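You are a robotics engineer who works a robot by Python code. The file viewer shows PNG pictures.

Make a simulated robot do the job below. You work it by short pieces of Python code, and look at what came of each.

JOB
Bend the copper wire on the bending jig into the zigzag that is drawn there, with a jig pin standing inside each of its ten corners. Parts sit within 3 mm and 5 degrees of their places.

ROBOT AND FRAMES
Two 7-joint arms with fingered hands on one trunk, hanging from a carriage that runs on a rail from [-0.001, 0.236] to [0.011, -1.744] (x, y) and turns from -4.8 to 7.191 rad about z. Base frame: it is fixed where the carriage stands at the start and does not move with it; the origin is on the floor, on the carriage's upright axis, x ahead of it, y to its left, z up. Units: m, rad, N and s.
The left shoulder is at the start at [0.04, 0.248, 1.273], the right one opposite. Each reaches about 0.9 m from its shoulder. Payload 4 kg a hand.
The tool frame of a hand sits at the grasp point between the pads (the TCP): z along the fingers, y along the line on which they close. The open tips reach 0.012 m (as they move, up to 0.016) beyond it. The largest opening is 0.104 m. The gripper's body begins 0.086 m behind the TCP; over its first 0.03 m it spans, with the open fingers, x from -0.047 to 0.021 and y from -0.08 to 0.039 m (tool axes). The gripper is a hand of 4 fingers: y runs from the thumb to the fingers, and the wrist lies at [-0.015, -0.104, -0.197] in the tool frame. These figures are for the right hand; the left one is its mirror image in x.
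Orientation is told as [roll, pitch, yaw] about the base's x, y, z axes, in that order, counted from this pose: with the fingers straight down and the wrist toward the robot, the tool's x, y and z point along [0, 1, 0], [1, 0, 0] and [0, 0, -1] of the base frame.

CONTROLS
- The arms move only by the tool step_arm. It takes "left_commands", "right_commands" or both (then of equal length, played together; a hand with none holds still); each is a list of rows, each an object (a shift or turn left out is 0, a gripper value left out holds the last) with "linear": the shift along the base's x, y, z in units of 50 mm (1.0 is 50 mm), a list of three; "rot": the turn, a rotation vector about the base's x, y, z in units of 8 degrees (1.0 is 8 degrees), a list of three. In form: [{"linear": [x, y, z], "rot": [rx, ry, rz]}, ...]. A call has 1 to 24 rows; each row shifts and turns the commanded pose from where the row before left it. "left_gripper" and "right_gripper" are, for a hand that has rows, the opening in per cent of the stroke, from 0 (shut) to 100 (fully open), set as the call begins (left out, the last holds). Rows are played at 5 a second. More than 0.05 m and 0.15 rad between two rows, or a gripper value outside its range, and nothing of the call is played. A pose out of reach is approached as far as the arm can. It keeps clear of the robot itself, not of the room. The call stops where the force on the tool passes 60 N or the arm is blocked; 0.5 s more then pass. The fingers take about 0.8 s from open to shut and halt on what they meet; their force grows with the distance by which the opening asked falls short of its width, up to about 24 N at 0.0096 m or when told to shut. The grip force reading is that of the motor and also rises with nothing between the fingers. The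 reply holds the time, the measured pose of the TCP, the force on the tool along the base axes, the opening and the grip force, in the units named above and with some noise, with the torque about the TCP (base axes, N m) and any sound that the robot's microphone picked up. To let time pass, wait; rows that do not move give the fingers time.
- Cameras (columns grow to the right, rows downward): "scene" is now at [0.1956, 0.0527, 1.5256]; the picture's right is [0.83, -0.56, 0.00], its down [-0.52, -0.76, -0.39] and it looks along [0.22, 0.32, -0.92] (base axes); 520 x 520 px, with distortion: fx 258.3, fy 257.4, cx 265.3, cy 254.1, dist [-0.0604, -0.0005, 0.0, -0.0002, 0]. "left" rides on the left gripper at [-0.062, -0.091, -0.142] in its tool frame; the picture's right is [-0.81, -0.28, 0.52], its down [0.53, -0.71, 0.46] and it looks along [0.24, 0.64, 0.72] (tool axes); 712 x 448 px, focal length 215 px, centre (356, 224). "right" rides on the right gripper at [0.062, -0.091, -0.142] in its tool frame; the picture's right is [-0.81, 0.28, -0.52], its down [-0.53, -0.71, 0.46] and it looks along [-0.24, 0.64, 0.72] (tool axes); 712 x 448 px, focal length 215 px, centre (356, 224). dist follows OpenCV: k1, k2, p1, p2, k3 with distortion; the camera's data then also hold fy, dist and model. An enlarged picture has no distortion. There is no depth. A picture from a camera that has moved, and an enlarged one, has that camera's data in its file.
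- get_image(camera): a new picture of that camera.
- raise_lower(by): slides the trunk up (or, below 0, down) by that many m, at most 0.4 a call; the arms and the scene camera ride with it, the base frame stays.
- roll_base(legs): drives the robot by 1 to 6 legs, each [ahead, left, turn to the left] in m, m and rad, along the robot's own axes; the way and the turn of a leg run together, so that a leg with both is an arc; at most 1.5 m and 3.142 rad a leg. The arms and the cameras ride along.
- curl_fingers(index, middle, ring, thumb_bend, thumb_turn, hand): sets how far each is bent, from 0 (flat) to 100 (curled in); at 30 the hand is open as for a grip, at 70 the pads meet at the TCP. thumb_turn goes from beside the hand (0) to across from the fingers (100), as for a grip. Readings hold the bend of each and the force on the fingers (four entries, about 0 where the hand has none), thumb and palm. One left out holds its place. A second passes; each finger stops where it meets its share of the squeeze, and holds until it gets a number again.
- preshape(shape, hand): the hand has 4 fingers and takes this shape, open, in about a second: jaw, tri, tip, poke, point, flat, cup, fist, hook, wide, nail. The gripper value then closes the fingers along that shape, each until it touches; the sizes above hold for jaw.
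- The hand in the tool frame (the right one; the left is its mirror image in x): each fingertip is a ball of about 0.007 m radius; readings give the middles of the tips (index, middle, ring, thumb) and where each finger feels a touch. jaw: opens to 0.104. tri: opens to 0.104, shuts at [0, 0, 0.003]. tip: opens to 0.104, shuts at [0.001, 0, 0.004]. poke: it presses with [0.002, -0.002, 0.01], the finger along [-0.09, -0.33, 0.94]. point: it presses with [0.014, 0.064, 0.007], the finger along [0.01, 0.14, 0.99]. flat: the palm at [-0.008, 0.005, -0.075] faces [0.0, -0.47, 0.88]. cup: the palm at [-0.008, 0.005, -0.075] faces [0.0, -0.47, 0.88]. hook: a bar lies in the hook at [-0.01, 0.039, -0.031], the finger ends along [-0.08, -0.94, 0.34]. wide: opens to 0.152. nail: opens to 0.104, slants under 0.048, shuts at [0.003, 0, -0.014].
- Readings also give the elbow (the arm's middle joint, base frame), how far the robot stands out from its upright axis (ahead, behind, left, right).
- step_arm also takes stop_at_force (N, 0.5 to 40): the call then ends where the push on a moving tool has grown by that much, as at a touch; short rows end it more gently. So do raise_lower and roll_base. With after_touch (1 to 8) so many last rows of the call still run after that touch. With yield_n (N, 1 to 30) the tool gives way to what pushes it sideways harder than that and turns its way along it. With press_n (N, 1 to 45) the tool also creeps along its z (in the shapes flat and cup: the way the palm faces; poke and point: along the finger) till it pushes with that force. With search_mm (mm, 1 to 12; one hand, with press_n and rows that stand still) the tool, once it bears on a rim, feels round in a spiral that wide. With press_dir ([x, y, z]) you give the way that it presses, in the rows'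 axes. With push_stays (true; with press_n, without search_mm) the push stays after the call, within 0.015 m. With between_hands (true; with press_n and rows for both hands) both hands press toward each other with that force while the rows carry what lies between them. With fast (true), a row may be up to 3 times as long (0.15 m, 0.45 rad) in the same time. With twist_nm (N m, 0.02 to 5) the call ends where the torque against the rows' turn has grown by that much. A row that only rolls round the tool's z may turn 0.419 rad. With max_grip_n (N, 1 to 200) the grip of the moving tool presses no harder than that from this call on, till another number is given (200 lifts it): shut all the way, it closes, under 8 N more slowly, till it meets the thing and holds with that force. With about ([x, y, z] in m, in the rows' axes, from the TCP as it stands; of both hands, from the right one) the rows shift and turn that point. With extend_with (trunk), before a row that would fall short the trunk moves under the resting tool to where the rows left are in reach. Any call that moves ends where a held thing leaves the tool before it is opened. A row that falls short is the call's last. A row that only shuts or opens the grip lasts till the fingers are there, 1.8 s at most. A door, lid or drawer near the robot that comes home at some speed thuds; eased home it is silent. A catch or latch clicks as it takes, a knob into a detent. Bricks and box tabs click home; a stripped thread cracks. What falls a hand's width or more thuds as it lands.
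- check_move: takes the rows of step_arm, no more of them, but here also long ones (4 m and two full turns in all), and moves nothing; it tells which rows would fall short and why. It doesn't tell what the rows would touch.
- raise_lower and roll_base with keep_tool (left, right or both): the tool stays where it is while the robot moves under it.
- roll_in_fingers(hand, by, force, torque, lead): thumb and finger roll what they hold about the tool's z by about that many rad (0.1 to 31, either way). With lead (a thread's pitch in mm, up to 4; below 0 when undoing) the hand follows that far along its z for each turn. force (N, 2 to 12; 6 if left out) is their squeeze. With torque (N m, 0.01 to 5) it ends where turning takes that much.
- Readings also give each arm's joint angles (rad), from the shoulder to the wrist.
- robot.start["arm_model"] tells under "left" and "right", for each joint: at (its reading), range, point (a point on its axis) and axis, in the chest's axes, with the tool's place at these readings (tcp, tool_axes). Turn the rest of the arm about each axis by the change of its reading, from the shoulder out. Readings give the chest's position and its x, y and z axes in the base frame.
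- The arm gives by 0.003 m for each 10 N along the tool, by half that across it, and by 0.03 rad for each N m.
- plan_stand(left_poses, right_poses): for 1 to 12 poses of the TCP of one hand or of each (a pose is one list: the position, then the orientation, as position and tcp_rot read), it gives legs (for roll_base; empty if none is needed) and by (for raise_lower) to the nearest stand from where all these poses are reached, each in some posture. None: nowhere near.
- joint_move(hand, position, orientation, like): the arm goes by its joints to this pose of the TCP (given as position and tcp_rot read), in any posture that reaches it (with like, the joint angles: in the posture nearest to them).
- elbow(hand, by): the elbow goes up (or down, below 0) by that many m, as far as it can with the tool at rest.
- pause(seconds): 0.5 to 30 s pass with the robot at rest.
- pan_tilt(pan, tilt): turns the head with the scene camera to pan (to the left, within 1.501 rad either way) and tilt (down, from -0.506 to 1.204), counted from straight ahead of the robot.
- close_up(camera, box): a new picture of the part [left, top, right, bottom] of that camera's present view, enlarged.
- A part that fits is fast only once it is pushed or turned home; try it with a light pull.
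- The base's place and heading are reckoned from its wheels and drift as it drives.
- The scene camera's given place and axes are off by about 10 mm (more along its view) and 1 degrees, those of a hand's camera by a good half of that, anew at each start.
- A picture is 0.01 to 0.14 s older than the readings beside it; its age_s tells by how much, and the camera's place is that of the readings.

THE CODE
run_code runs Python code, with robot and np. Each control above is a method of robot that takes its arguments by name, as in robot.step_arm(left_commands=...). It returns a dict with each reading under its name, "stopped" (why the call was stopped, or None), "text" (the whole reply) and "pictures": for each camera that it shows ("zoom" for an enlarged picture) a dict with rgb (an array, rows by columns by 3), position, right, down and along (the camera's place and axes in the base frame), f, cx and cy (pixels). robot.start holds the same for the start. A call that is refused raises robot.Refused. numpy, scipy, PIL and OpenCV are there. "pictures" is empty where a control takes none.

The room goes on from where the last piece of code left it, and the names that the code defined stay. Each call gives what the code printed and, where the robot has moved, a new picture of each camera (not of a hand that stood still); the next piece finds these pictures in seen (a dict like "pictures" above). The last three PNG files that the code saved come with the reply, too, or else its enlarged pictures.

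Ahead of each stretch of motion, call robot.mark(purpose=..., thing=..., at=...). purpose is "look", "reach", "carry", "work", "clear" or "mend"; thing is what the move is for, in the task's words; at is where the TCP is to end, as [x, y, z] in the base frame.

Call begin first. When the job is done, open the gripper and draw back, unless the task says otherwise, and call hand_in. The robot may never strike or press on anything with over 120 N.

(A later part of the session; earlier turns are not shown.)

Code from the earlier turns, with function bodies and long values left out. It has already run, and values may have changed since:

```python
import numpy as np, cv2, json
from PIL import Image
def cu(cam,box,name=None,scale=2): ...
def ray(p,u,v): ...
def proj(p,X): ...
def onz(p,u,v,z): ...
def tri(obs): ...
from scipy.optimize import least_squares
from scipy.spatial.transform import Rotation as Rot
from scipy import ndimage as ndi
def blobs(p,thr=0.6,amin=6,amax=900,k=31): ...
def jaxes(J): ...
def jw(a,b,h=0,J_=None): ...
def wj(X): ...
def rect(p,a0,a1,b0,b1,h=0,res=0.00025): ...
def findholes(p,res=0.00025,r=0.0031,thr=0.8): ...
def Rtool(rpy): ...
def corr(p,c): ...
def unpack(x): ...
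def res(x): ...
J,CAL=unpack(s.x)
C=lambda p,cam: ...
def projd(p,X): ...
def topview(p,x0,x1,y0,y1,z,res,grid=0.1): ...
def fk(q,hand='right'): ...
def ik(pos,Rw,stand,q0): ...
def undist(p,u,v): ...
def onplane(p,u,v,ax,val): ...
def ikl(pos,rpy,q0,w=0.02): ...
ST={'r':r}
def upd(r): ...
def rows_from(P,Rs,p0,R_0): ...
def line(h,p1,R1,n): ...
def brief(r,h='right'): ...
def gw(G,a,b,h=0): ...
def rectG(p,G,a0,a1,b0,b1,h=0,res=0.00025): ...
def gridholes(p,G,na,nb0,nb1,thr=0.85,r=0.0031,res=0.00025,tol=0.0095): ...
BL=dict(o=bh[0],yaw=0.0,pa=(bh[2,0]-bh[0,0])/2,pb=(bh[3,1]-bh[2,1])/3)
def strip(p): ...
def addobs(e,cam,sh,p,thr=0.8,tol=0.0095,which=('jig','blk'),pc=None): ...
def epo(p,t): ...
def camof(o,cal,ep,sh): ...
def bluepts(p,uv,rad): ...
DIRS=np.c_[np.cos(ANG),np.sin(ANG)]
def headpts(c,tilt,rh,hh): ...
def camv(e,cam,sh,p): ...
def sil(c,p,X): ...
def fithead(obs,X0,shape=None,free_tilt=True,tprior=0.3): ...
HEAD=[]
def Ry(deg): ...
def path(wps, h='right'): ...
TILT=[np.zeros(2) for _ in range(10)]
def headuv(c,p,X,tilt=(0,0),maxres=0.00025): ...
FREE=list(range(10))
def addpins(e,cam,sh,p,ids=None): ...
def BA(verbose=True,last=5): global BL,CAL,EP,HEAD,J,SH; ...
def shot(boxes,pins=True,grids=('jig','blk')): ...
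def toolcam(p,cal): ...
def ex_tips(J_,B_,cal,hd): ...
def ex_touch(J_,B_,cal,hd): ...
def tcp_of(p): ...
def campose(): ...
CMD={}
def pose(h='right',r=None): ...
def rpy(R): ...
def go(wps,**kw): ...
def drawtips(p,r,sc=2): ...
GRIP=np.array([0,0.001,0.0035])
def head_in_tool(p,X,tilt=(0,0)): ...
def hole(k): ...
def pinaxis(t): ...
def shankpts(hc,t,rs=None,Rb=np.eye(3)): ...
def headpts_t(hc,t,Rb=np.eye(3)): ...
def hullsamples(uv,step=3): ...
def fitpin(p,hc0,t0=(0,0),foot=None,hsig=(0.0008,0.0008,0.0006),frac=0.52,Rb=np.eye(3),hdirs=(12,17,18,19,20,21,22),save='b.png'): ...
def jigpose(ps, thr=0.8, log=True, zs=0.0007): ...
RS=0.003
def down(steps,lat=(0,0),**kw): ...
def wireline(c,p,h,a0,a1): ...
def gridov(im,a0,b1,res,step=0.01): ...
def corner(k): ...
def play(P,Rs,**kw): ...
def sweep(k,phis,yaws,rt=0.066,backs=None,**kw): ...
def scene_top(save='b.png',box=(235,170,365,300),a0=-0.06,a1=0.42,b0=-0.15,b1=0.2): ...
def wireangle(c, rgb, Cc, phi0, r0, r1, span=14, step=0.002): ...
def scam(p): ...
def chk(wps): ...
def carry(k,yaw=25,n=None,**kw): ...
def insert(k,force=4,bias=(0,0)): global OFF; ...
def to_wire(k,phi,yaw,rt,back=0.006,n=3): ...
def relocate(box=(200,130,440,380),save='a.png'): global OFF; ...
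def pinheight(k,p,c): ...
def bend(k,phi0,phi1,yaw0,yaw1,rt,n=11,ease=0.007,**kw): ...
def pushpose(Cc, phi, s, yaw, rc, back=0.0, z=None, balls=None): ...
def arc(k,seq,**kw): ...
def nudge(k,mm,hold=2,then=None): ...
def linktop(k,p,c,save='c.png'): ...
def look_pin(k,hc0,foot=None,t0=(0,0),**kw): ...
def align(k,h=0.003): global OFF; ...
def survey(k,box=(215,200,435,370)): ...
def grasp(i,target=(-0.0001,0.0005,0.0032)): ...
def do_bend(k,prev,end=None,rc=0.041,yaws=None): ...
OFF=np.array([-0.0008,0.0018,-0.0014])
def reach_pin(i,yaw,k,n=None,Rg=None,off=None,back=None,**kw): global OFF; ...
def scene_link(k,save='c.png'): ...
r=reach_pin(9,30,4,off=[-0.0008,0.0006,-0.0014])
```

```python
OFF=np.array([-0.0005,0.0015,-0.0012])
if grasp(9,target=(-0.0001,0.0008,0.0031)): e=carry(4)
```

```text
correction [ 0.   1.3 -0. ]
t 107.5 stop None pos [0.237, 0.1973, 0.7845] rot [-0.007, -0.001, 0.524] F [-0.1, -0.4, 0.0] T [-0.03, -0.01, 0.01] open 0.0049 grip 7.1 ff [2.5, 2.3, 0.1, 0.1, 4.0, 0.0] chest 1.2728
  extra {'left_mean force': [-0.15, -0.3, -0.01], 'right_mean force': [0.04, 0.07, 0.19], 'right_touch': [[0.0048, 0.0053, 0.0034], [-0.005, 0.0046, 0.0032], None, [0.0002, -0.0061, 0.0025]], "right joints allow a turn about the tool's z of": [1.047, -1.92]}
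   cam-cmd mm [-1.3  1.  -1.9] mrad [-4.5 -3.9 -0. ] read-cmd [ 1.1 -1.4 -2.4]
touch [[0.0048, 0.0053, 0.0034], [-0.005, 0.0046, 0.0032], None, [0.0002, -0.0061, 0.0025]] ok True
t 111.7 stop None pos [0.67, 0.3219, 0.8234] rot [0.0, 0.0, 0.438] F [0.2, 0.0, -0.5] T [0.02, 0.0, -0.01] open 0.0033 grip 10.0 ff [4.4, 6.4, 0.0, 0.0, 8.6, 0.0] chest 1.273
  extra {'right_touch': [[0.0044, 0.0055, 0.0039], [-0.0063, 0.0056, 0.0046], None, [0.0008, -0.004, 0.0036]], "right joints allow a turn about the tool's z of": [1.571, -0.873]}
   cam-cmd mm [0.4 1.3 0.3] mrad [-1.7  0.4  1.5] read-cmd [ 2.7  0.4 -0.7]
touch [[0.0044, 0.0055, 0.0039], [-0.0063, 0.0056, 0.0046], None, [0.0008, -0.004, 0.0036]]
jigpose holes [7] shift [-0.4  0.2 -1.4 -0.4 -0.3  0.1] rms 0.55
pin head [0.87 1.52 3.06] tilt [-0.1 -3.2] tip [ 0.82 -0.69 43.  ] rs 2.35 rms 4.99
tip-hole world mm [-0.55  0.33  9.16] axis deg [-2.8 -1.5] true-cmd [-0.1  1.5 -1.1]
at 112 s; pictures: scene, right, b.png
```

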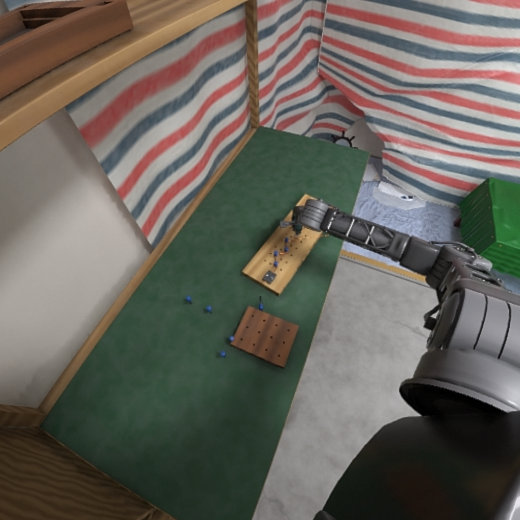

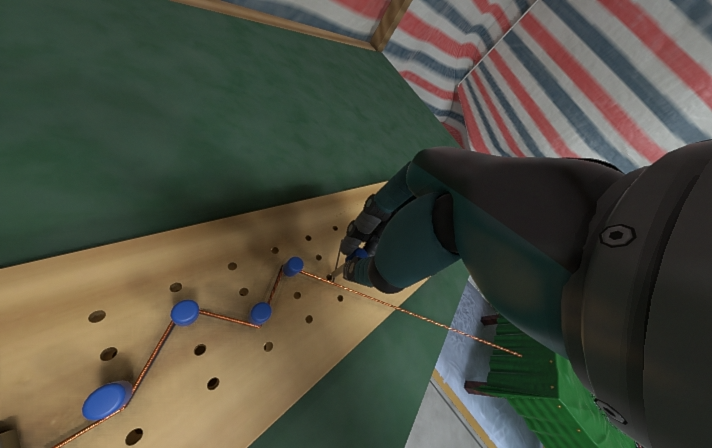

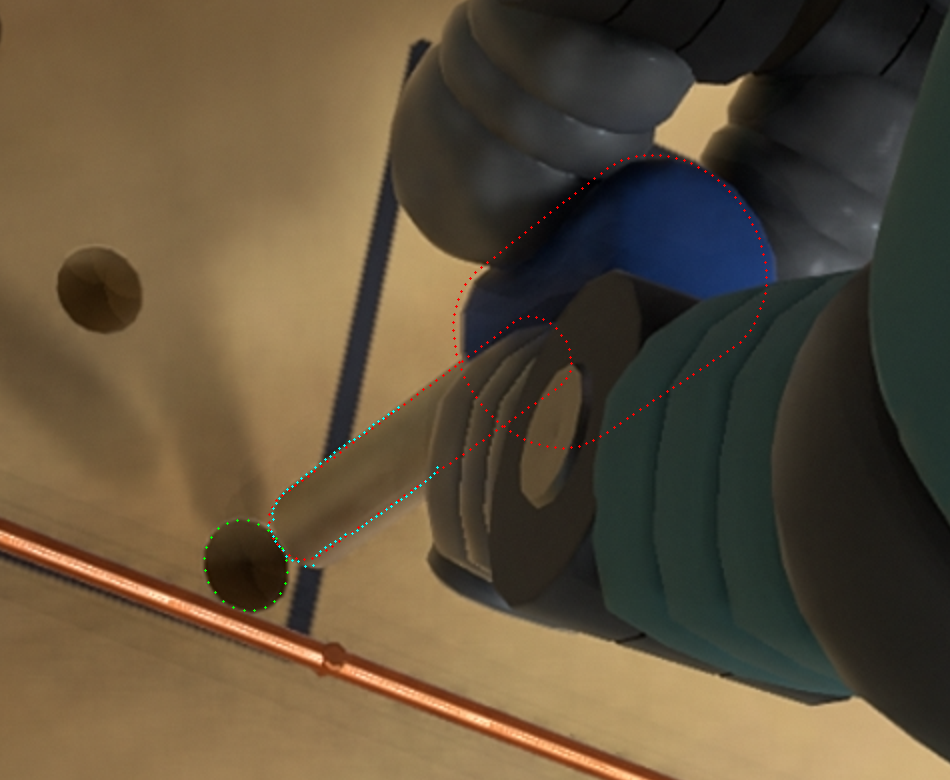

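```python
import inspect
src_fit='''
def fitpin(p,hc0,t0=(0,0),foot=None,hsig=(0.002,0.0015,0.0006),frac=0.52,Rb=np.eye(3),hdirs=(12,17,18,19,20,21,22),save='b.png'):
    c=toolcam(p,CAL['right']); img=cv2.GaussianBlur(p['rgb'].astype(np.float32),(0,0),0.8)
    hc0=np.array(hc0,float); x=np.r_[hc0,t0]; px=c['f']/0.2/1000; xs=[.001]*3+[.03,.03]
    uvh=projd(c,hc0)[0]; im=p['rgb'].astype(np.float32); b=(im[:,:,2]-0.5*(im[:,:,0]+im[:,:,1]))/(im.sum(2)/3+25)
    m=cv2.morphologyEx((cv2.resize(b,None,fx=2,fy=2)>0.3).astype(np.uint8),cv2.MORPH_OPEN,np.ones((7,7),np.uint8)); yy,xx=np.nonzero(m); pts=(np.c_[xx,yy]+.5)/2-.5
    pts=pts[np.linalg.norm(pts-uvh,axis=1)<15*px]; hd=list(hdirs); hs=(pts@DIRS[hd].T).max(0)
    ax=lambda x:(Rb@pinaxis(x[3:5]))[:,2]
    def base(x): return np.r_[((projd(c,headpts_t(x[:3],x[3:5],Rb))@DIRS[hd].T).max(0)-hs)/(0.12*px),(x[:3]-hc0)/hsig,(x[3:5]-t0)/0.15]
    x=least_squares(lambda y:np.r_[base(y),(y[3:5]-t0)/0.02],x,x_scale=xs,loss='soft_l1').x
    def edge(x,ts):
        P,N=hullsamples(projd(c,shankpts(x[:3],x[3:5],RS,Rb)))
        f_,h_=projd(c,x[:3]+0.04*ax(x))[0],projd(c,x[:3]+0.008*ax(x))[0]; s=(P-f_)@(h_-f_)/np.sum((h_-f_)**2)
        P,N=P[s<frac],N[s<frac]; Q=P[:,None]+N[:,None]*ts[None,:,None]
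        v=cv2.remap(img,Q[...,0].astype(np.float32),Q[...,1].astype(np.float32),cv2.INTER_LINEAR)
        return P,N,np.linalg.norm(np.gradient(np.log(v+10),axis=1),axis=2)
    if foot is not None:
        x=least_squares(lambda x:np.r_[base(x),projd(c,x[:3]+0.0395*ax(x))[0]-foot],x,x_scale=xs).x
    else:
        best=-1; x1=x.copy()
        for a in np.radians(np.arange(-7,7.1,0.5)):
            for b_ in np.radians(np.arange(-7,7.1,0.5)):
                y=x1.copy(); y[3:5]=np.array(t0)+[a,b_]; sc=np.sqrt(edge(y,np.array([-1.,0,1.]))[2][:,1]).mean()
                if sc>best: best=sc; x=y
    for w in (0.5,0.35,0.3):
        ts=np.arange(-w*px,w*px,0.25); P,N,g=edge(x,ts); g=ndi.uniform_filter1d(g,3,axis=0)*np.exp(-0.5*(ts/(w*px))**2)
        E=P+N*ts[g.argmax(1)][:,None]
        s_=least_squares(lambda x:np.r_[base(x),((projd(c,shankpts(x[:3],x[3:5],RS,Rb))@N.T).max(0)-(E*N).sum(1))/(0.2*px)],x,x_scale=xs,loss='cauchy'); x=s_.x
    tip=x[:3]+0.04*ax(x)
    out=np.array(Image.fromarray(np.clip(im*(100/im.mean()),0,255).astype(np.uint8)).resize((1424,896),Image.BICUBIC))
    for PP in (shankpts(x[:3],x[3:5],RS,Rb),headpts_t(x[:3],x[3:5],Rb)):
        for u,v in hullsamples(projd(c,PP),7)[0]: cv2.circle(out,(int(2*u+1),int(2*v+1)),1,(255,0,0),-1)
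    ST['ov']=out
    if save: Image.fromarray(out).save(save)
    print('pin head',np.round(x[:3]*1000,2),'tilt',np.round(np.degrees(x[3:5]),1),'tip',np.round(tip*1000,2),'median res',round(np.median(np.abs(s_.fun)),2))
    return x[:3],ax(x),tip
'''
exec(src_fit)
e=look_pin(4,[0,0,ST['hz']])
```

```text
jigpose holes [7] shift [-0.4  0.2 -1.4 -0.4 -0.3  0.1] rms 0.55
pin head [-1.21  1.7   3.11] tilt [ 2.1 -2.7] tip [ 0.22 -0.17 43.04] median res 0.42
tip-hole world mm [0.18 0.01 9.12] axis deg [-3.3  0.6] true-cmd [-0.1  1.5 -1.1]
at 112 s; pictures: b.png
```

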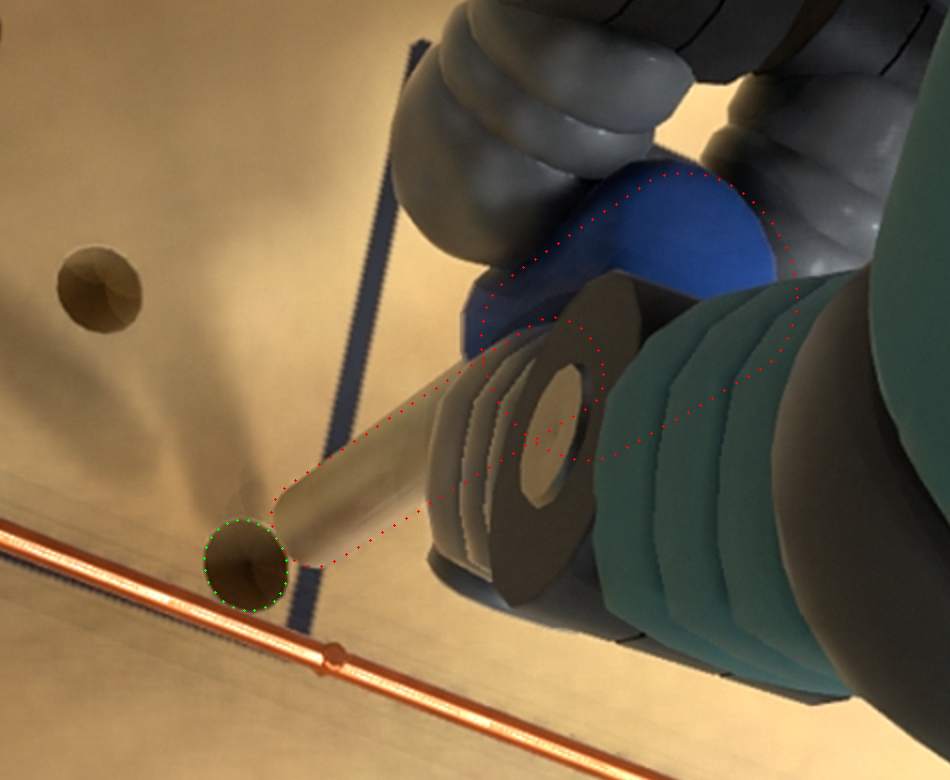

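```python
src_fit=src_fit.replace("b=(im[:,:,2]-0.5*(im[:,:,0]+im[:,:,1]))/(im.sum(2)/3+25)","b=(im[:,:,2]-im[:,:,1])/(im.sum(2)/3+25)").replace("fy=2)>0.3)","fy=2)>0.25)")
exec(src_fit)
e=look_pin(4,[0,0,ST['hz']])
```

```text
jigpose holes [7] shift [-0.5  0.2 -1.4 -0.4 -0.3  0.1] rms 0.55
pin head [-1.28  1.67  3.11] tilt [ 2.2 -2.6] tip [ 0.23 -0.17 43.03] median res 0.37
tip-hole world mm [0.17 0.02 9.13] axis deg [-3.3  0.7] true-cmd [-0.1  1.5 -1.1]
at 112 s; pictures: b.png
```

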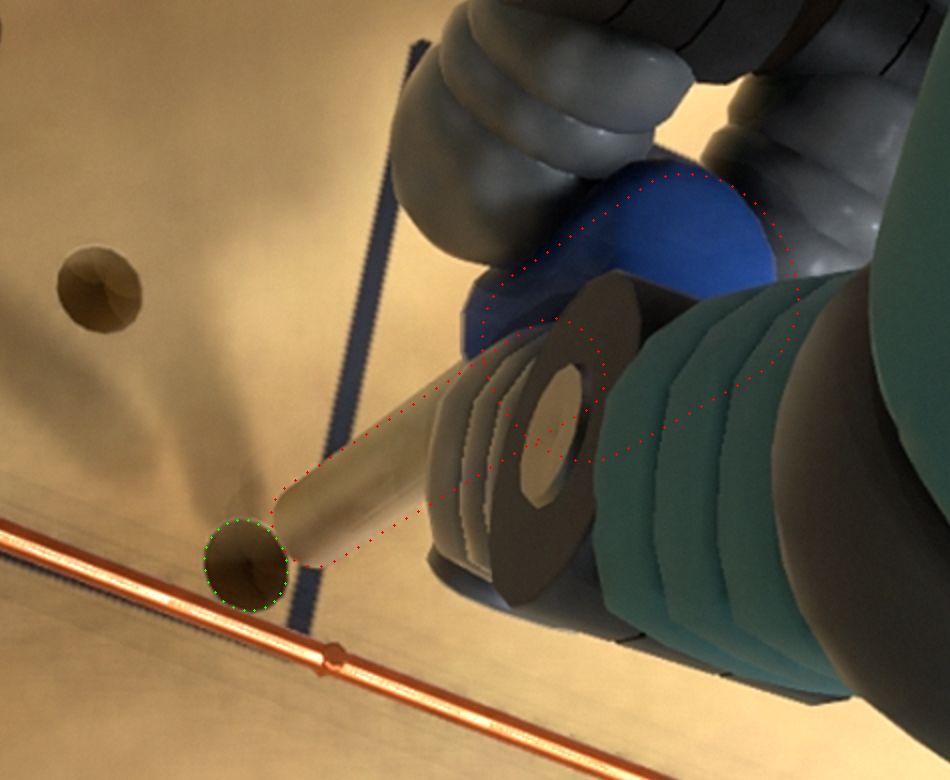

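```python
src_fit=src_fit.replace("s_=least_squares(lambda x:np.r_[base(x),((projd(c,shankpts(x[:3],x[3:5],RS,Rb))@N.T).max(0)-(E*N).sum(1))/(0.2*px)],x,x_scale=xs,loss='cauchy')","s_=least_squares(lambda x:np.r_[base(x),0.5*np.tanh(((projd(c,shankpts(x[:3],x[3:5],RS,Rb))@N.T).max(0)-(E*N).sum(1))/(0.4*px))*2],x,x_scale=xs)")
src_fit=src_fit.replace("    tip=x[:3]+0.04*ax(x)\n","    tip=x[:3]+0.04*ax(x); print('head res',np.round(base(x),1))\n")
exec(src_fit)
e=look_pin(4,[0,0,ST['hz']])
```

```text
jigpose holes [7] shift [-0.4  0.2 -1.4 -0.5 -0.3  0.1] rms 0.55
head res [-0.3  0.7 -0.3 -0.9 -0.2 -0.   0.8 -0.9  1.9 -0.6 -2.7  1.5]
pin head [-1.88  2.85  2.75] tilt [-22.8  12.6] tip [-17.27  11.36  38.68] median res 0.24
tip-hole world mm [ 18.04 -10.94  13.51] axis deg [ 20.4 -14.9] true-cmd [-0.1  1.5 -1.1]
at 112 s; pictures: b.png
```

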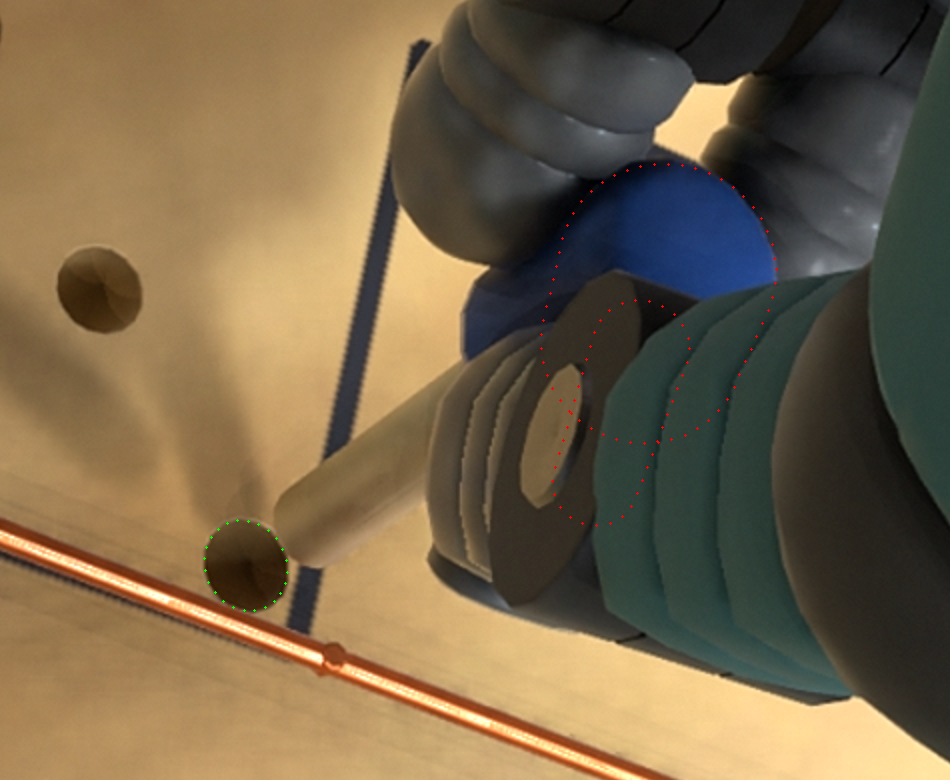

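```python
im=ST['ft']['rgb']
for nm,(x,y) in dict(left=(478,320),left2=(520,300),mid=(580,250),top=(680,220),finger=(520,210),finger2=(760,190),thumb=(700,420),line=(375,290)).items(): print(nm,im[(y+20)//2,(x+250)//2])
src_fit=src_fit.replace("b=(im[:,:,2]-im[:,:,1])/(im.sum(2)/3+25)","ib=cv2.GaussianBlur(im,(0,0),0.8); b=(ib[:,:,2]-ib[:,:,1])/(ib.sum(2)/3+6)").replace("fy=2)>0.25)","fy=2)>0.26)")
src_fit=src_fit.replace("hs=(pts@DIRS[hd].T).max(0)","hs=(pts@DIRS[hd].T).max(0); ST['mask']=m")
exec(src_fit)
e=look_pin(4,[0,0,ST['hz']]); Image.fromarray(ST['mask']*255).save('a.png')
```

```text
left [33 37 50]
left2 [27 28 37]
mid [19 26 42]
top [24 42 78]
finger [30 28 24]
finger2 [14 16 19]
thumb [33 46 41]
line [40 41 46]
jigpose holes [7] shift [-0.5  0.2 -1.4 -0.5 -0.3  0.1] rms 0.55
head res [ 0.6 -1.5  0.7  1.1  0.3 -1.   0.3 -0.   1.2 -0.2  0.  -0.3]
pin head [-0.07  1.76  3.01] tilt [ 0.2 -2.9] tip [ 0.09 -0.28 42.95] median res 0.1
tip-hole world mm [ 0.13 -0.16  9.21] axis deg [-2.8 -1.1] true-cmd [-0.1  1.5 -1.1]
at 112 s; pictures: b.png, a.png
```

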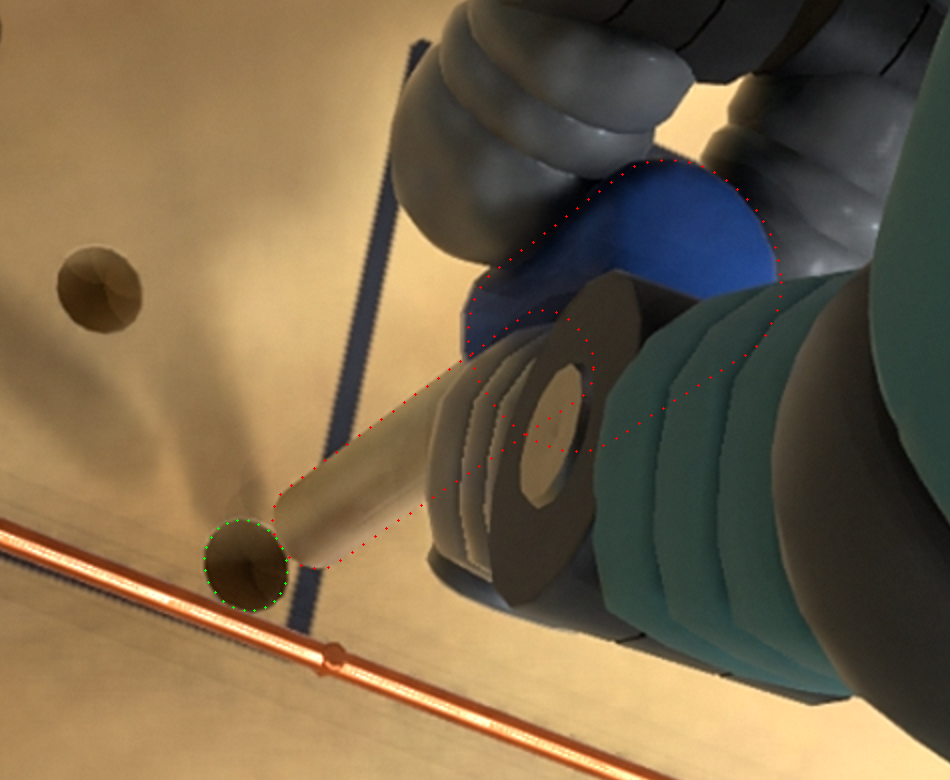

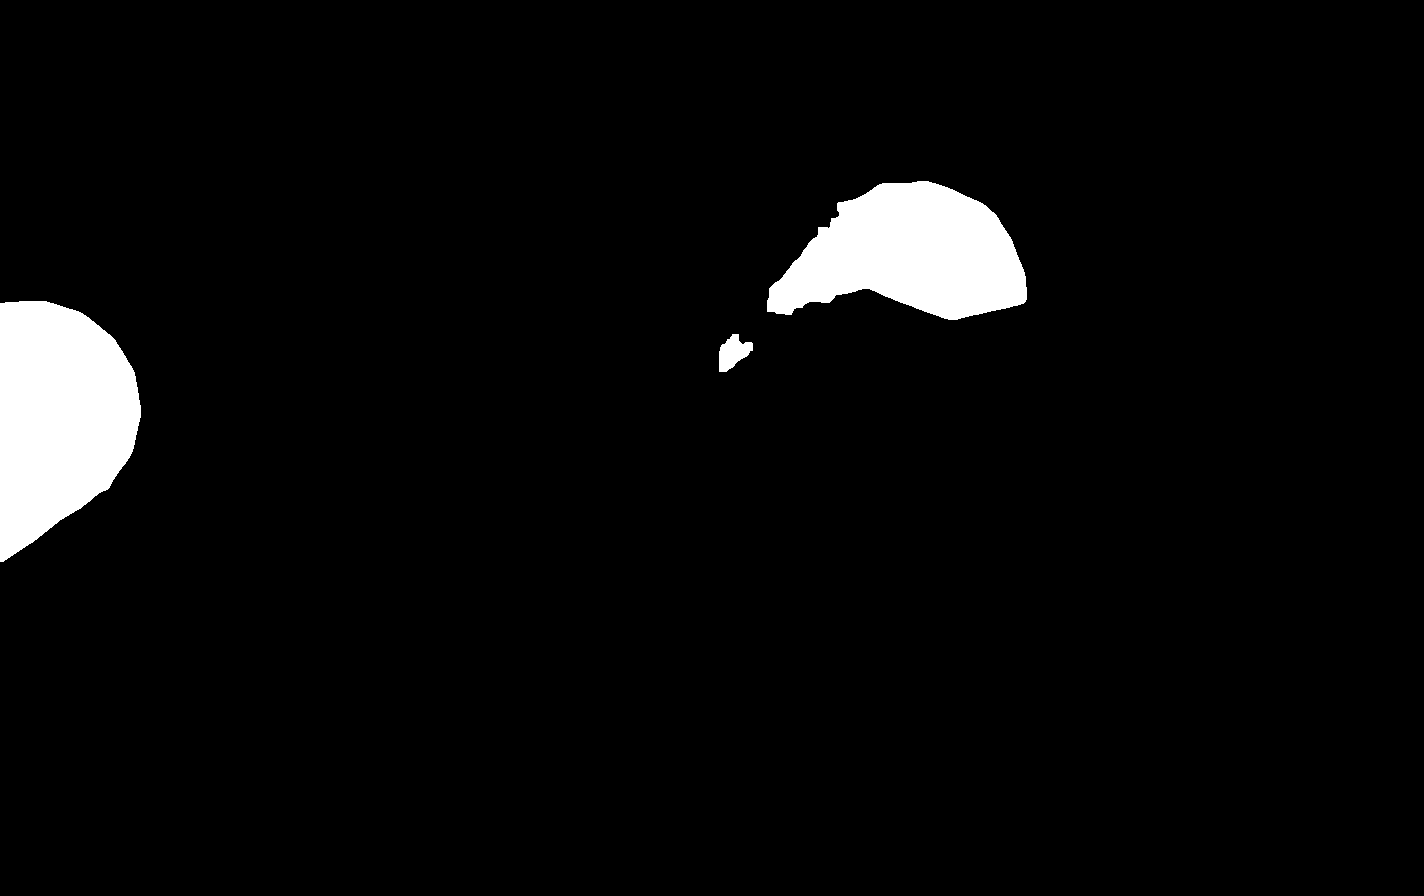

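```python
src_fit=src_fit.replace("hdirs=(12,17,18,19,20,21,22)","hdirs=(17,18,19,20,21,22,23)").replace("print('head res',np.round(base(x),1))","pass"); exec(src_fit)
dep=insert(4)
```

```text
t 114.6 stop stopped in row 12 (right hand): the force on the tool changed by as much as was asked; the commanded pose now lies on the row's line, as far along as the tool got pos [0.6656, 0.3205, 0.7926] rot [-0.004, -0.049, 0.439] F [1.0, -1.0, 1.5] T [-0.02, -0.04, 0.03] open 0.003 grip 9.9 ff [4.9, 7.7, 0.0, 0.1, 8.5, 0.0] chest 1.273
  extra {'right_touch': [[0.0047, 0.0057, 0.0036], [-0.0063, 0.0054, 0.005], None, [-0.0006, -0.0041, 0.0031]], "right joints allow a turn about the tool's z of": [2.793, -0.873], 'stopped in row 12 (right hand)': "the force on the tool changed by as much as was asked; the commanded pose now lies on the row's line, as far along as the tool got"}
   cam-cmd mm [-1.8  1.1  5.6] mrad [-2.3  2.2  1. ]
depth mm 21.2 touch [[0.0047, 0.0057, 0.0036], [-0.0063, 0.0054, 0.005], None, [-0.0006, -0.0041, 0.0031]]
at 115 s; pictures: scene, right, a.png
```

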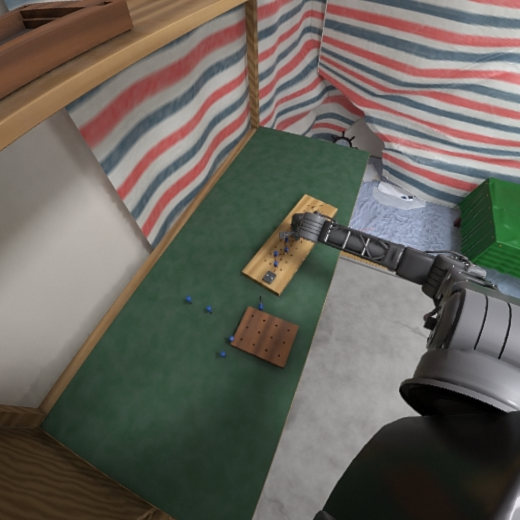

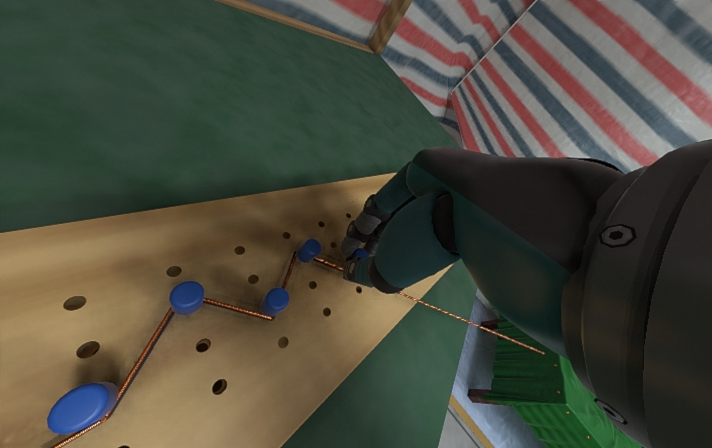

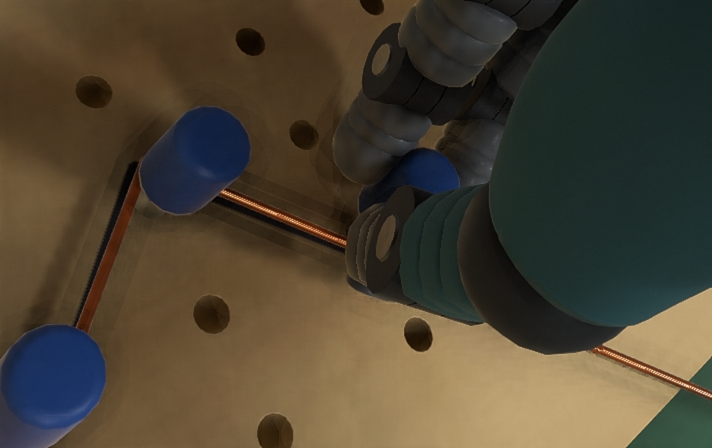

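```python
def bend(k,phi0,phi1,yaw0,yaw1,rt,n=10,hold=1,balls=None,**kw):
    s=1 if k%2==0 else -1; t=np.arange(0,n+1)/n; t=0.35*t+0.65*(3*t*t-2*t**3)
    ph=list(phi0+(phi1-phi0)*t)+[phi1]*hold; yw=list(yaw0+(yaw1-yaw0)*t)+[yaw1]*hold
    robot.mark(purpose='work',thing='copper wire round pin %d'%(k+1),at=[float(v) for v in pushpose(corner(k),phi1,s,yaw1,rt,balls=balls)[0]])
    W=[pushpose(corner(k),f,s,y,rt,balls=balls) for f,y in zip(ph,yw)]; P=[w[0]-OFF for w in W]; Rs=[w[1] for w in W]
    t_=robot.check_move(right_commands=rows_from(P,Rs,CMD['p'],CMD['R']))['text'].split('\n')[0]
    if 'every row' not in t_: print('CHECK',t_); return None
    return play(P,Rs,**kw)
def do_bend(k,prev,end=None,rc=0.041,yaws=None):
    s=1 if k%2==0 else -1
    ph0=-s*(45+np.degrees(np.arctan((0.05+rc)*np.tan(np.radians(abs(prev)-45))/rc)))
    y0,y1=yaws or ((abs(prev)*-1+65,50) if s>0 else (abs(prev)+9,25)); end=end or (49.5 if s>0 else -53)
    r=to_wire(k,ph0,y0,rc,back=0.006)
    if r is None: return
    relocate(box=(200,170,440,380),save='a.png')
    if abs(ST['tp'][2]-J['o'][2]-0.013)<0.003 and max(r['right_finger forces'])<3:
        r=bend(k,ph0,end,y0,y1,rc)
        if r is not None: survey(k)
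OFF=np.array([-0.0005,0.0010,-0.0012])
do_bend(4,-46.8)
```

```text
t 117.8 stop None pos [0.6603, 0.2584, 0.7835] rot [-0.003, 0.003, 0.325] F [-0.3, 0.1, 0.2] T [-0.02, -0.02, 0.0] open 0.0251 grip 0.2 ff [0.0, 0.1, 0.0, 0.1, 0.0, 0.0] chest 1.2729
  extra {"right joints allow a turn about the tool's z of": [2.967, -0.873]}
   cam-cmd mm [-0.1 -1.1 -1.8] mrad [-4.2 -1.6  4.8] read-cmd [ 0.6  0.  -1.3]
jigpose holes [6] shift [-0.1  1.4  0.5  0.8  1.1  0.5] rms 0.5
true-cmd [-0.2  0.3 -1.3] height 12.7
t 120.7 stop None pos [0.6992, 0.3133, 0.7857] rot [0.0, 0.0, 0.875] F [1.5, -1.6, 0.1] T [0.0, -0.05, -0.1] open 0.0251 grip 0.1 ff [2.5, 0.0, 0.0, 0.0, 0.0, 0.0] chest 1.2724
  extra {'right_touch': [[0.0142, 0.0247, 0.0089], None, None, None], "right joints allow a turn about the tool's z of": [2.618, -0.349]}
   cam-cmd mm [-0.2  1.1 -0.5] mrad [ 0.7 -0.1 -0.5]
jigpose holes [7] shift [ 0.9 -0.2 -0.2 -0.6 -1.1  0.4] rms 0.51
true-cmd [ 0.7  0.9 -0.7] height 13.4
link hand {'ang': 49.32, 'from_corner': 49.35, 'off': 0.02, 'n': 10, 'r': 37}
previous {'ang': -43.39, 'from_corner': -44.52, 'off': -0.5, 'n': 16, 'r': 25}
at 121 s; pictures: scene, right, a.png, c.png
```

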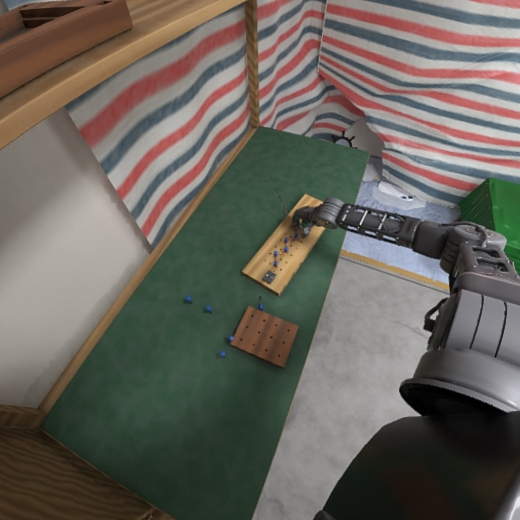

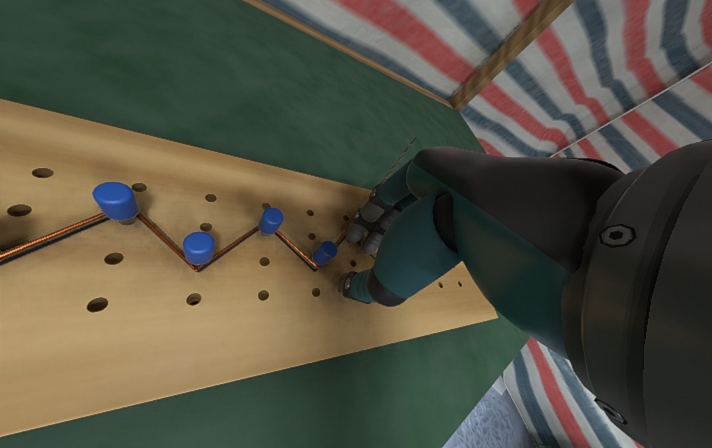

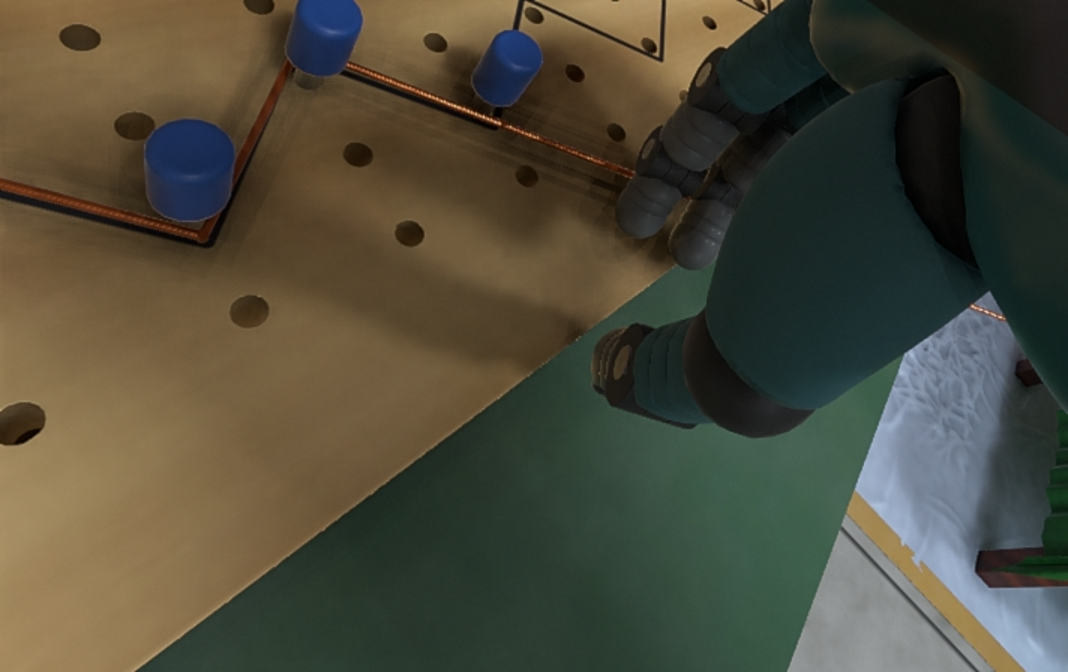

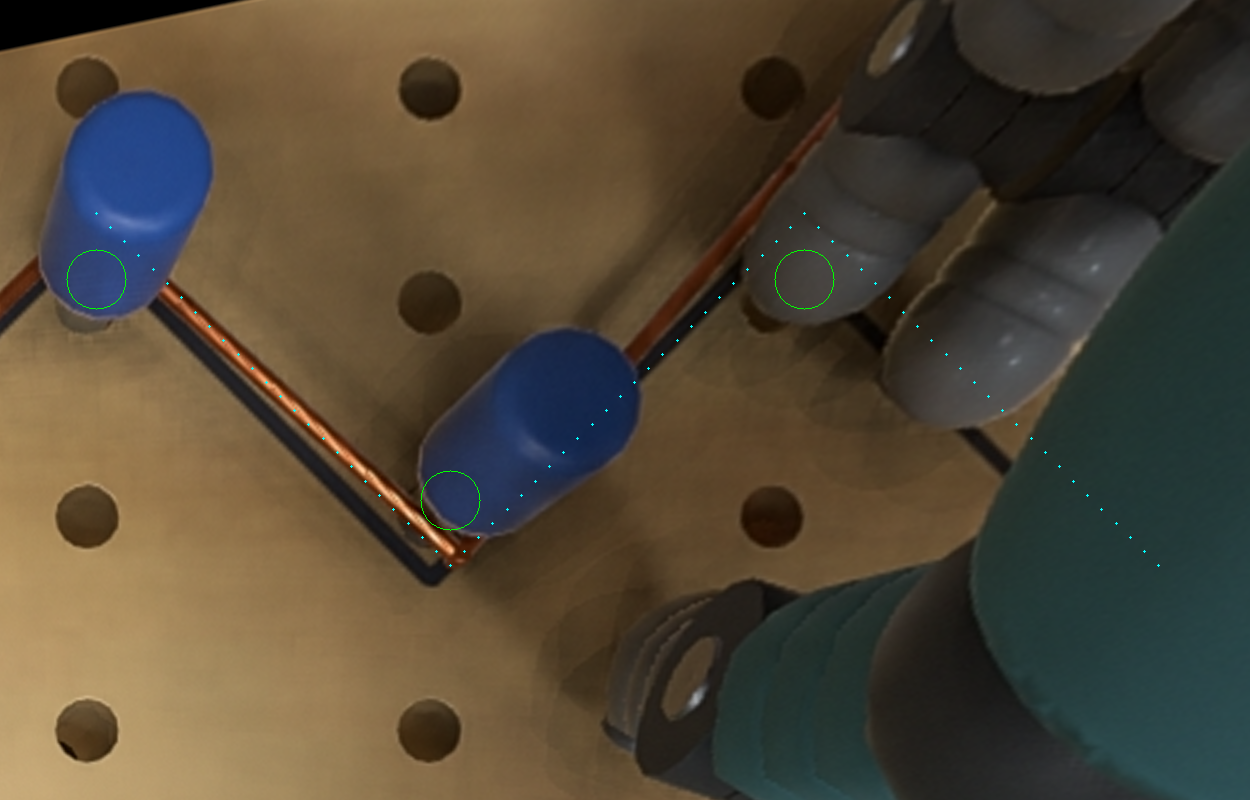

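```python
p=cu('scene',[240,280,290,330]); c=scam(p)
Image.fromarray(np.hstack([p['rgb'],topview(c,0.33,0.46,0.28,0.41,0.747,0.00025,0.01)[:520,:520]])).save('a.png')
def leanR(yaw,lean):
    # lean>0: ring side down (the wrist goes toward -x of the tool)
    return Ry(yaw)@Rot.from_rotvec([0,np.radians(lean),0]).as_matrix()
print(np.round(leanR(90,30),2))
def chk_poses(poses):
    p,R=CMD['p'],CMD['R']; rows=rows_from([q[0] for q in poses],[q[1] for q in poses],p,R)
    return robot.check_move(right_commands=rows)['text']
print(chk_poses([(CMD['p']+[0,0,0.05],CMD['R']),(np.array([0.39,0.345,0.83]),leanR(100,5)),(np.array([0.38,0.34,0.755]),leanR(112,10)),(np.array([0.39,0.345,0.82]),leanR(112,10)),(np.array([0.425,0.41,0.80]),leanR(80,35)),(np.array([0.43,0.41,0.778]),leanR(80,35)),(np.array([0.456,0.407,0.798]),leanR(80,0))]))
```

```text
[[-0.87  0.   -0.5 ]
 [ 0.    1.    0.  ]
 [ 0.5   0.   -0.87]]
every row is in reach
right fingertips at the last pose, as now bent (base frame): [[0.451, 0.43, 0.793], [0.468, 0.425, 0.793], [0.48, 0.395, 0.852], [0.453, 0.386, 0.794]]
at 121 s; pictures: scene, a.png
```

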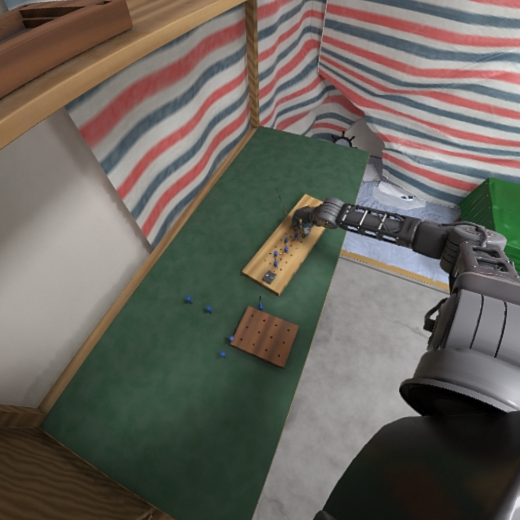

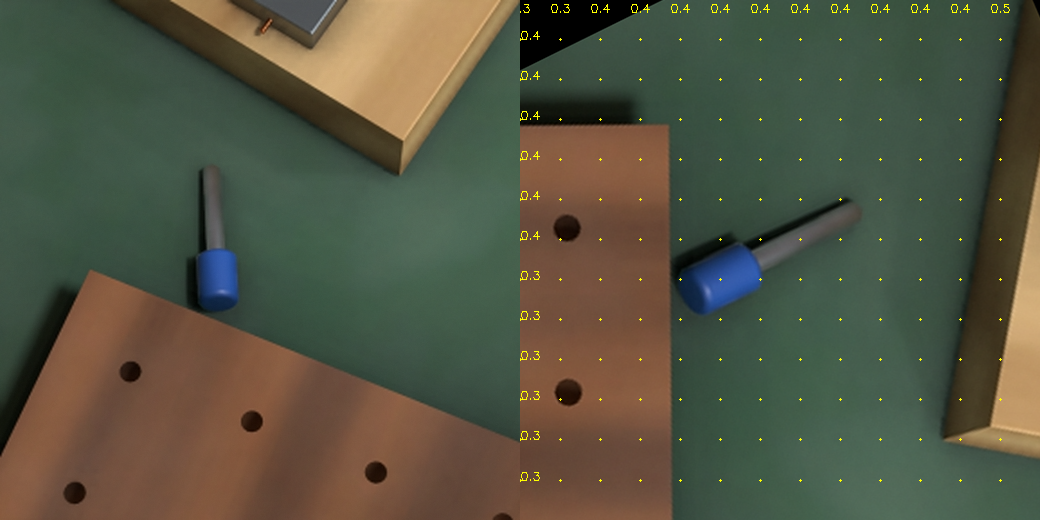

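```python
HF=np.array([0.3795,0.340,0.7487]); DF=np.radians(26.5)
Rp=leanR(112,10); OFF=np.array([-0.0005,0.0008,-0.0012]); zt=-Rp[:,2]
tg=HF-Rp@np.array([0.0005,0,0.0045])-OFF
robot.mark(purpose='mend',thing='toppled jig pin (pinch its head)',at=[float(v) for v in tg+OFF])
p0_=CMD['p'].copy(); ex,ey=jaxes(J); nb=-(-ex+ey)/np.sqrt(2)
wps=[(p0_+0.007*nb+[0,0,0.003],CMD['R'],1),(p0_+0.008*nb+[0,0,0.04],CMD['R'],2),(tg+0.07*zt,Rp,11)]
if chk(wps):
    r=go(wps)
    r=upd(robot.preshape(shape='tip',hand='right')); print(r['right_fingertips'],r['right_bend'],r['right_joint angles'])
    r=go([(tg+0.062*zt,Rp,2),(tg+0.024*zt,Rp,3),(tg+0.024*zt,Rp,1)],right_gripper=20); print(r['right_fingertips'],r['right_bend'])
    ft=cu('right',[290,215,400,320]); Image.fromarray(drawtips(ft,r)).save('a.png')
```

```text
t 124.1 stop None pos [0.3931, 0.3451, 0.8214] rot [0.17, -0.003, 1.96] F [0.3, 0.7, 0.0] T [0.0, -0.01, 0.0] open 0.0256 grip 0.0 ff [0.1, 0.0, 0.0, 0.0, 0.1, 0.0] chest 1.273
  extra {"right joints allow a turn about the tool's z of": [2.094, -2.967]}
   cam-cmd mm [-1.1  2.5 -1.2] mrad [ 5.  -1.3  4.5] read-cmd [ 0.6  0.9 -1.8]
[[0.0012, 0.0585, 0.0027], [-0.0092, -0.004, -0.0426], [-0.025, -0.0054, -0.0556], [-0.0003, -0.0585, 0.002]] [32.0, 91.0, 95.0, 32.0, 99.0] [-0.208, 1.203, -0.323, 1.941, 1.356, -0.627, -0.264]
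t 126.8 stop None pos [0.3852, 0.3414, 0.7764] rot [0.174, -0.002, 1.958] F [0.5, -0.1, 0.6] T [-0.01, 0.03, 0.0] open 0.022 grip 0.2 ff [0.0, 0.0, 0.1, 0.0, 0.0, 0.0] chest 1.273
  extra {"right joints allow a turn about the tool's z of": [2.618, -2.967]}
   cam-cmd mm [-2.2  1.3 -3. ] mrad [3.4 0.5 1.6] read-cmd [ 0.2  0.2 -1.5]
[[-0.0004, 0.0154, 0.0039], [-0.0086, -0.0049, -0.0469], [-0.025, -0.0054, -0.0556], [0.0002, -0.0197, 0.003]] [63.0, 93.0, 95.0, 61.0, 100.0]
at 127 s; pictures: scene, right, a.png
```

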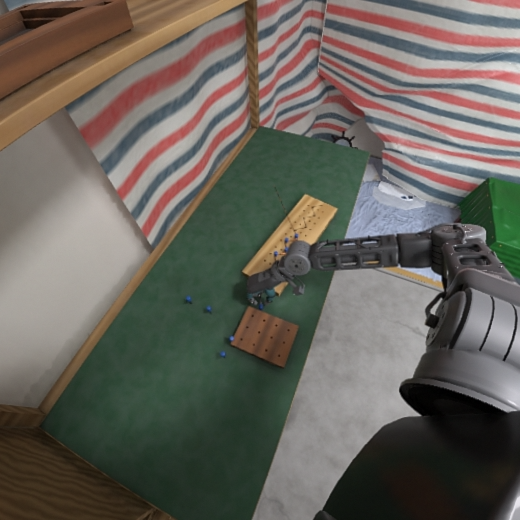

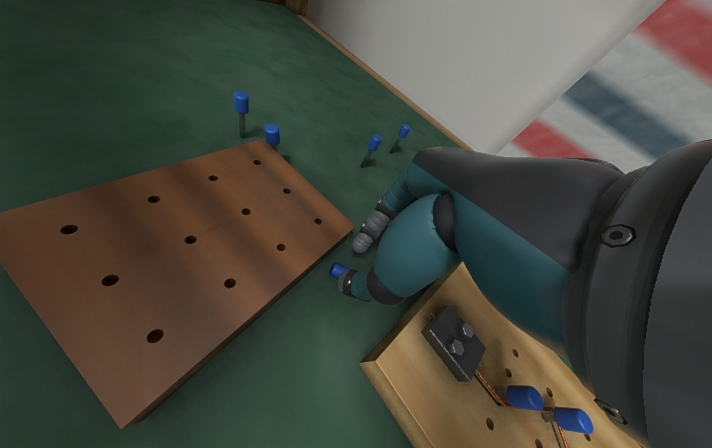

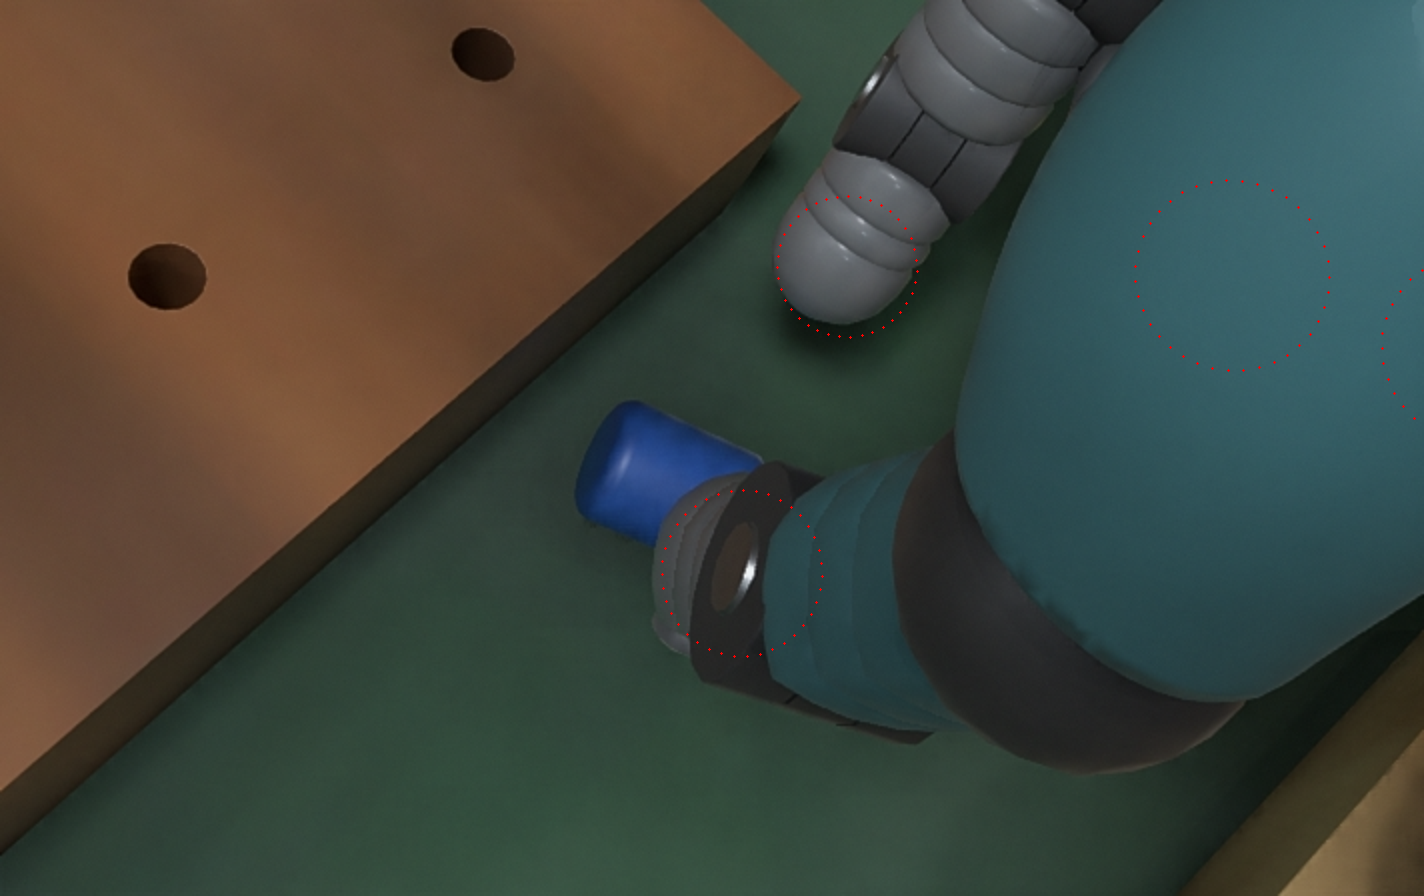

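```python
def worldpose(ps,zs=0.0007):
    cp,cR=tcp_of(ps[0]); items=[]
    for p in ps:
        c=C(p,'right')
        for G,dim,sg in((J,(10,-1,2),0.00012),(BL,(3,0,3),0.0002)):
            h=gridholes(c,G,*dim,thr=0.75,tol=0.005)
            if len(h): items.append((p,gw(G,h[:,0]*G['pa'],h[:,1]*G['pb']),h[:,2:4],sg))
        for i in FREE:
            uv=headuv(c,p,HEAD[i],TILT[i])
            if uv is not None: items.append((p,HEAD[i][None],uv[None],0.0003))
    def cam(p,x):
        c=toolcam(p,CAL['right']); R=Rot.from_rotvec(x[3:]).as_matrix()@cR
        return dict(c,position=cp+x[:3]+R@c['position'],right=R@c['right'],down=R@c['down'],along=R@c['along'])
    f=lambda x:np.concatenate([x[:3]/[0.001,0.001,zs],x[3:]/0.002]+[((projd(cam(p,x),X)-uv)/(sg*p['f']/0.2)).ravel() for p,X,uv,sg in items])
    s=least_squares(f,np.zeros(6),x_scale=0.001,loss='soft_l1'); x=s.x
    print('worldpose pts',[len(i[1]) for i in items],'shift',np.round(x*1000,1),'rms',round(np.sqrt(np.mean(s.fun**2)),2))
    return cp+x[:3],Rot.from_rotvec(x[3:]).as_matrix()@cR,[cam(p,x) for p in ps]
ps=[cu('right',[130,140,350,350]),cu('right',[215,80,425,190]),cu('right',[440,320,640,448]),ft]
tp,tR,cams=worldpose(ps); print('true-cmd',np.round((tp-CMD['p'])*1000,1))
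ZT=0.7420
def lying(x):
    d=np.array([np.cos(x[2])*np.cos(0.094),np.sin(x[2])*np.cos(0.094),-np.sin(0.094)]); e1=np.cross(d,[0,0,1]); e1/=np.linalg.norm(e1)
    return np.array([x[0],x[1],ZT+0.0068]),np.c_[e1,np.cross(d,e1),d]
pts=bluepts(ft,(335,232),55); hd=[7,8,9,10,11,12,13,14,15,16,17,18,19,20]; hs=(pts@DIRS[hd].T).max(0)
hs_s=sil(c,p,HF)
def f(x):
    h,Rb=lying(x); P=headpts_t(h,(0,0),Rb)
    return np.r_[((projd(cams[3],P)@DIRS[hd].T).max(0)-hs)/0.7,((projd(c,P)@DIRS.T).max(0)-hs_s)/4.0,(x[2]-DF)/0.03]
s=least_squares(f,np.r_[HF[:2],DF],x_scale=[.001,.001,.03],loss='soft_l1'); print(s.x,np.degrees(s.x[2]),np.round(s.fun[:14],1))
HF,RF=lying(s.x); print('head in tool',np.round(tR.T@(HF-tp)*1000,1),'axis in tool',np.round(tR.T@RF[:,2],3))
```

```text
worldpose pts [10, 2, 1, 1, 1, 1, 4, 2] shift [ 0.7  1.6  1.2 -1.2 -0.4  0.2] rms 0.46
true-cmd [-1.6  2.9 -1.8]
[0.37941719 0.33991238 0.46999712] 26.928851518431703 [ 4.9 -0.6 -0.2  0.4  0.6 -0.1 -0.6 -0.4  0.2  0.7  0.6 -0.3 -0.6  1.1]
head in tool [ 0.6 -2.4 27.8] axis in tool [-0.993  0.084 -0.079]
at 127 s; pictures: 285_zoom.png, 286_zoom.png, 287_zoom.png
```

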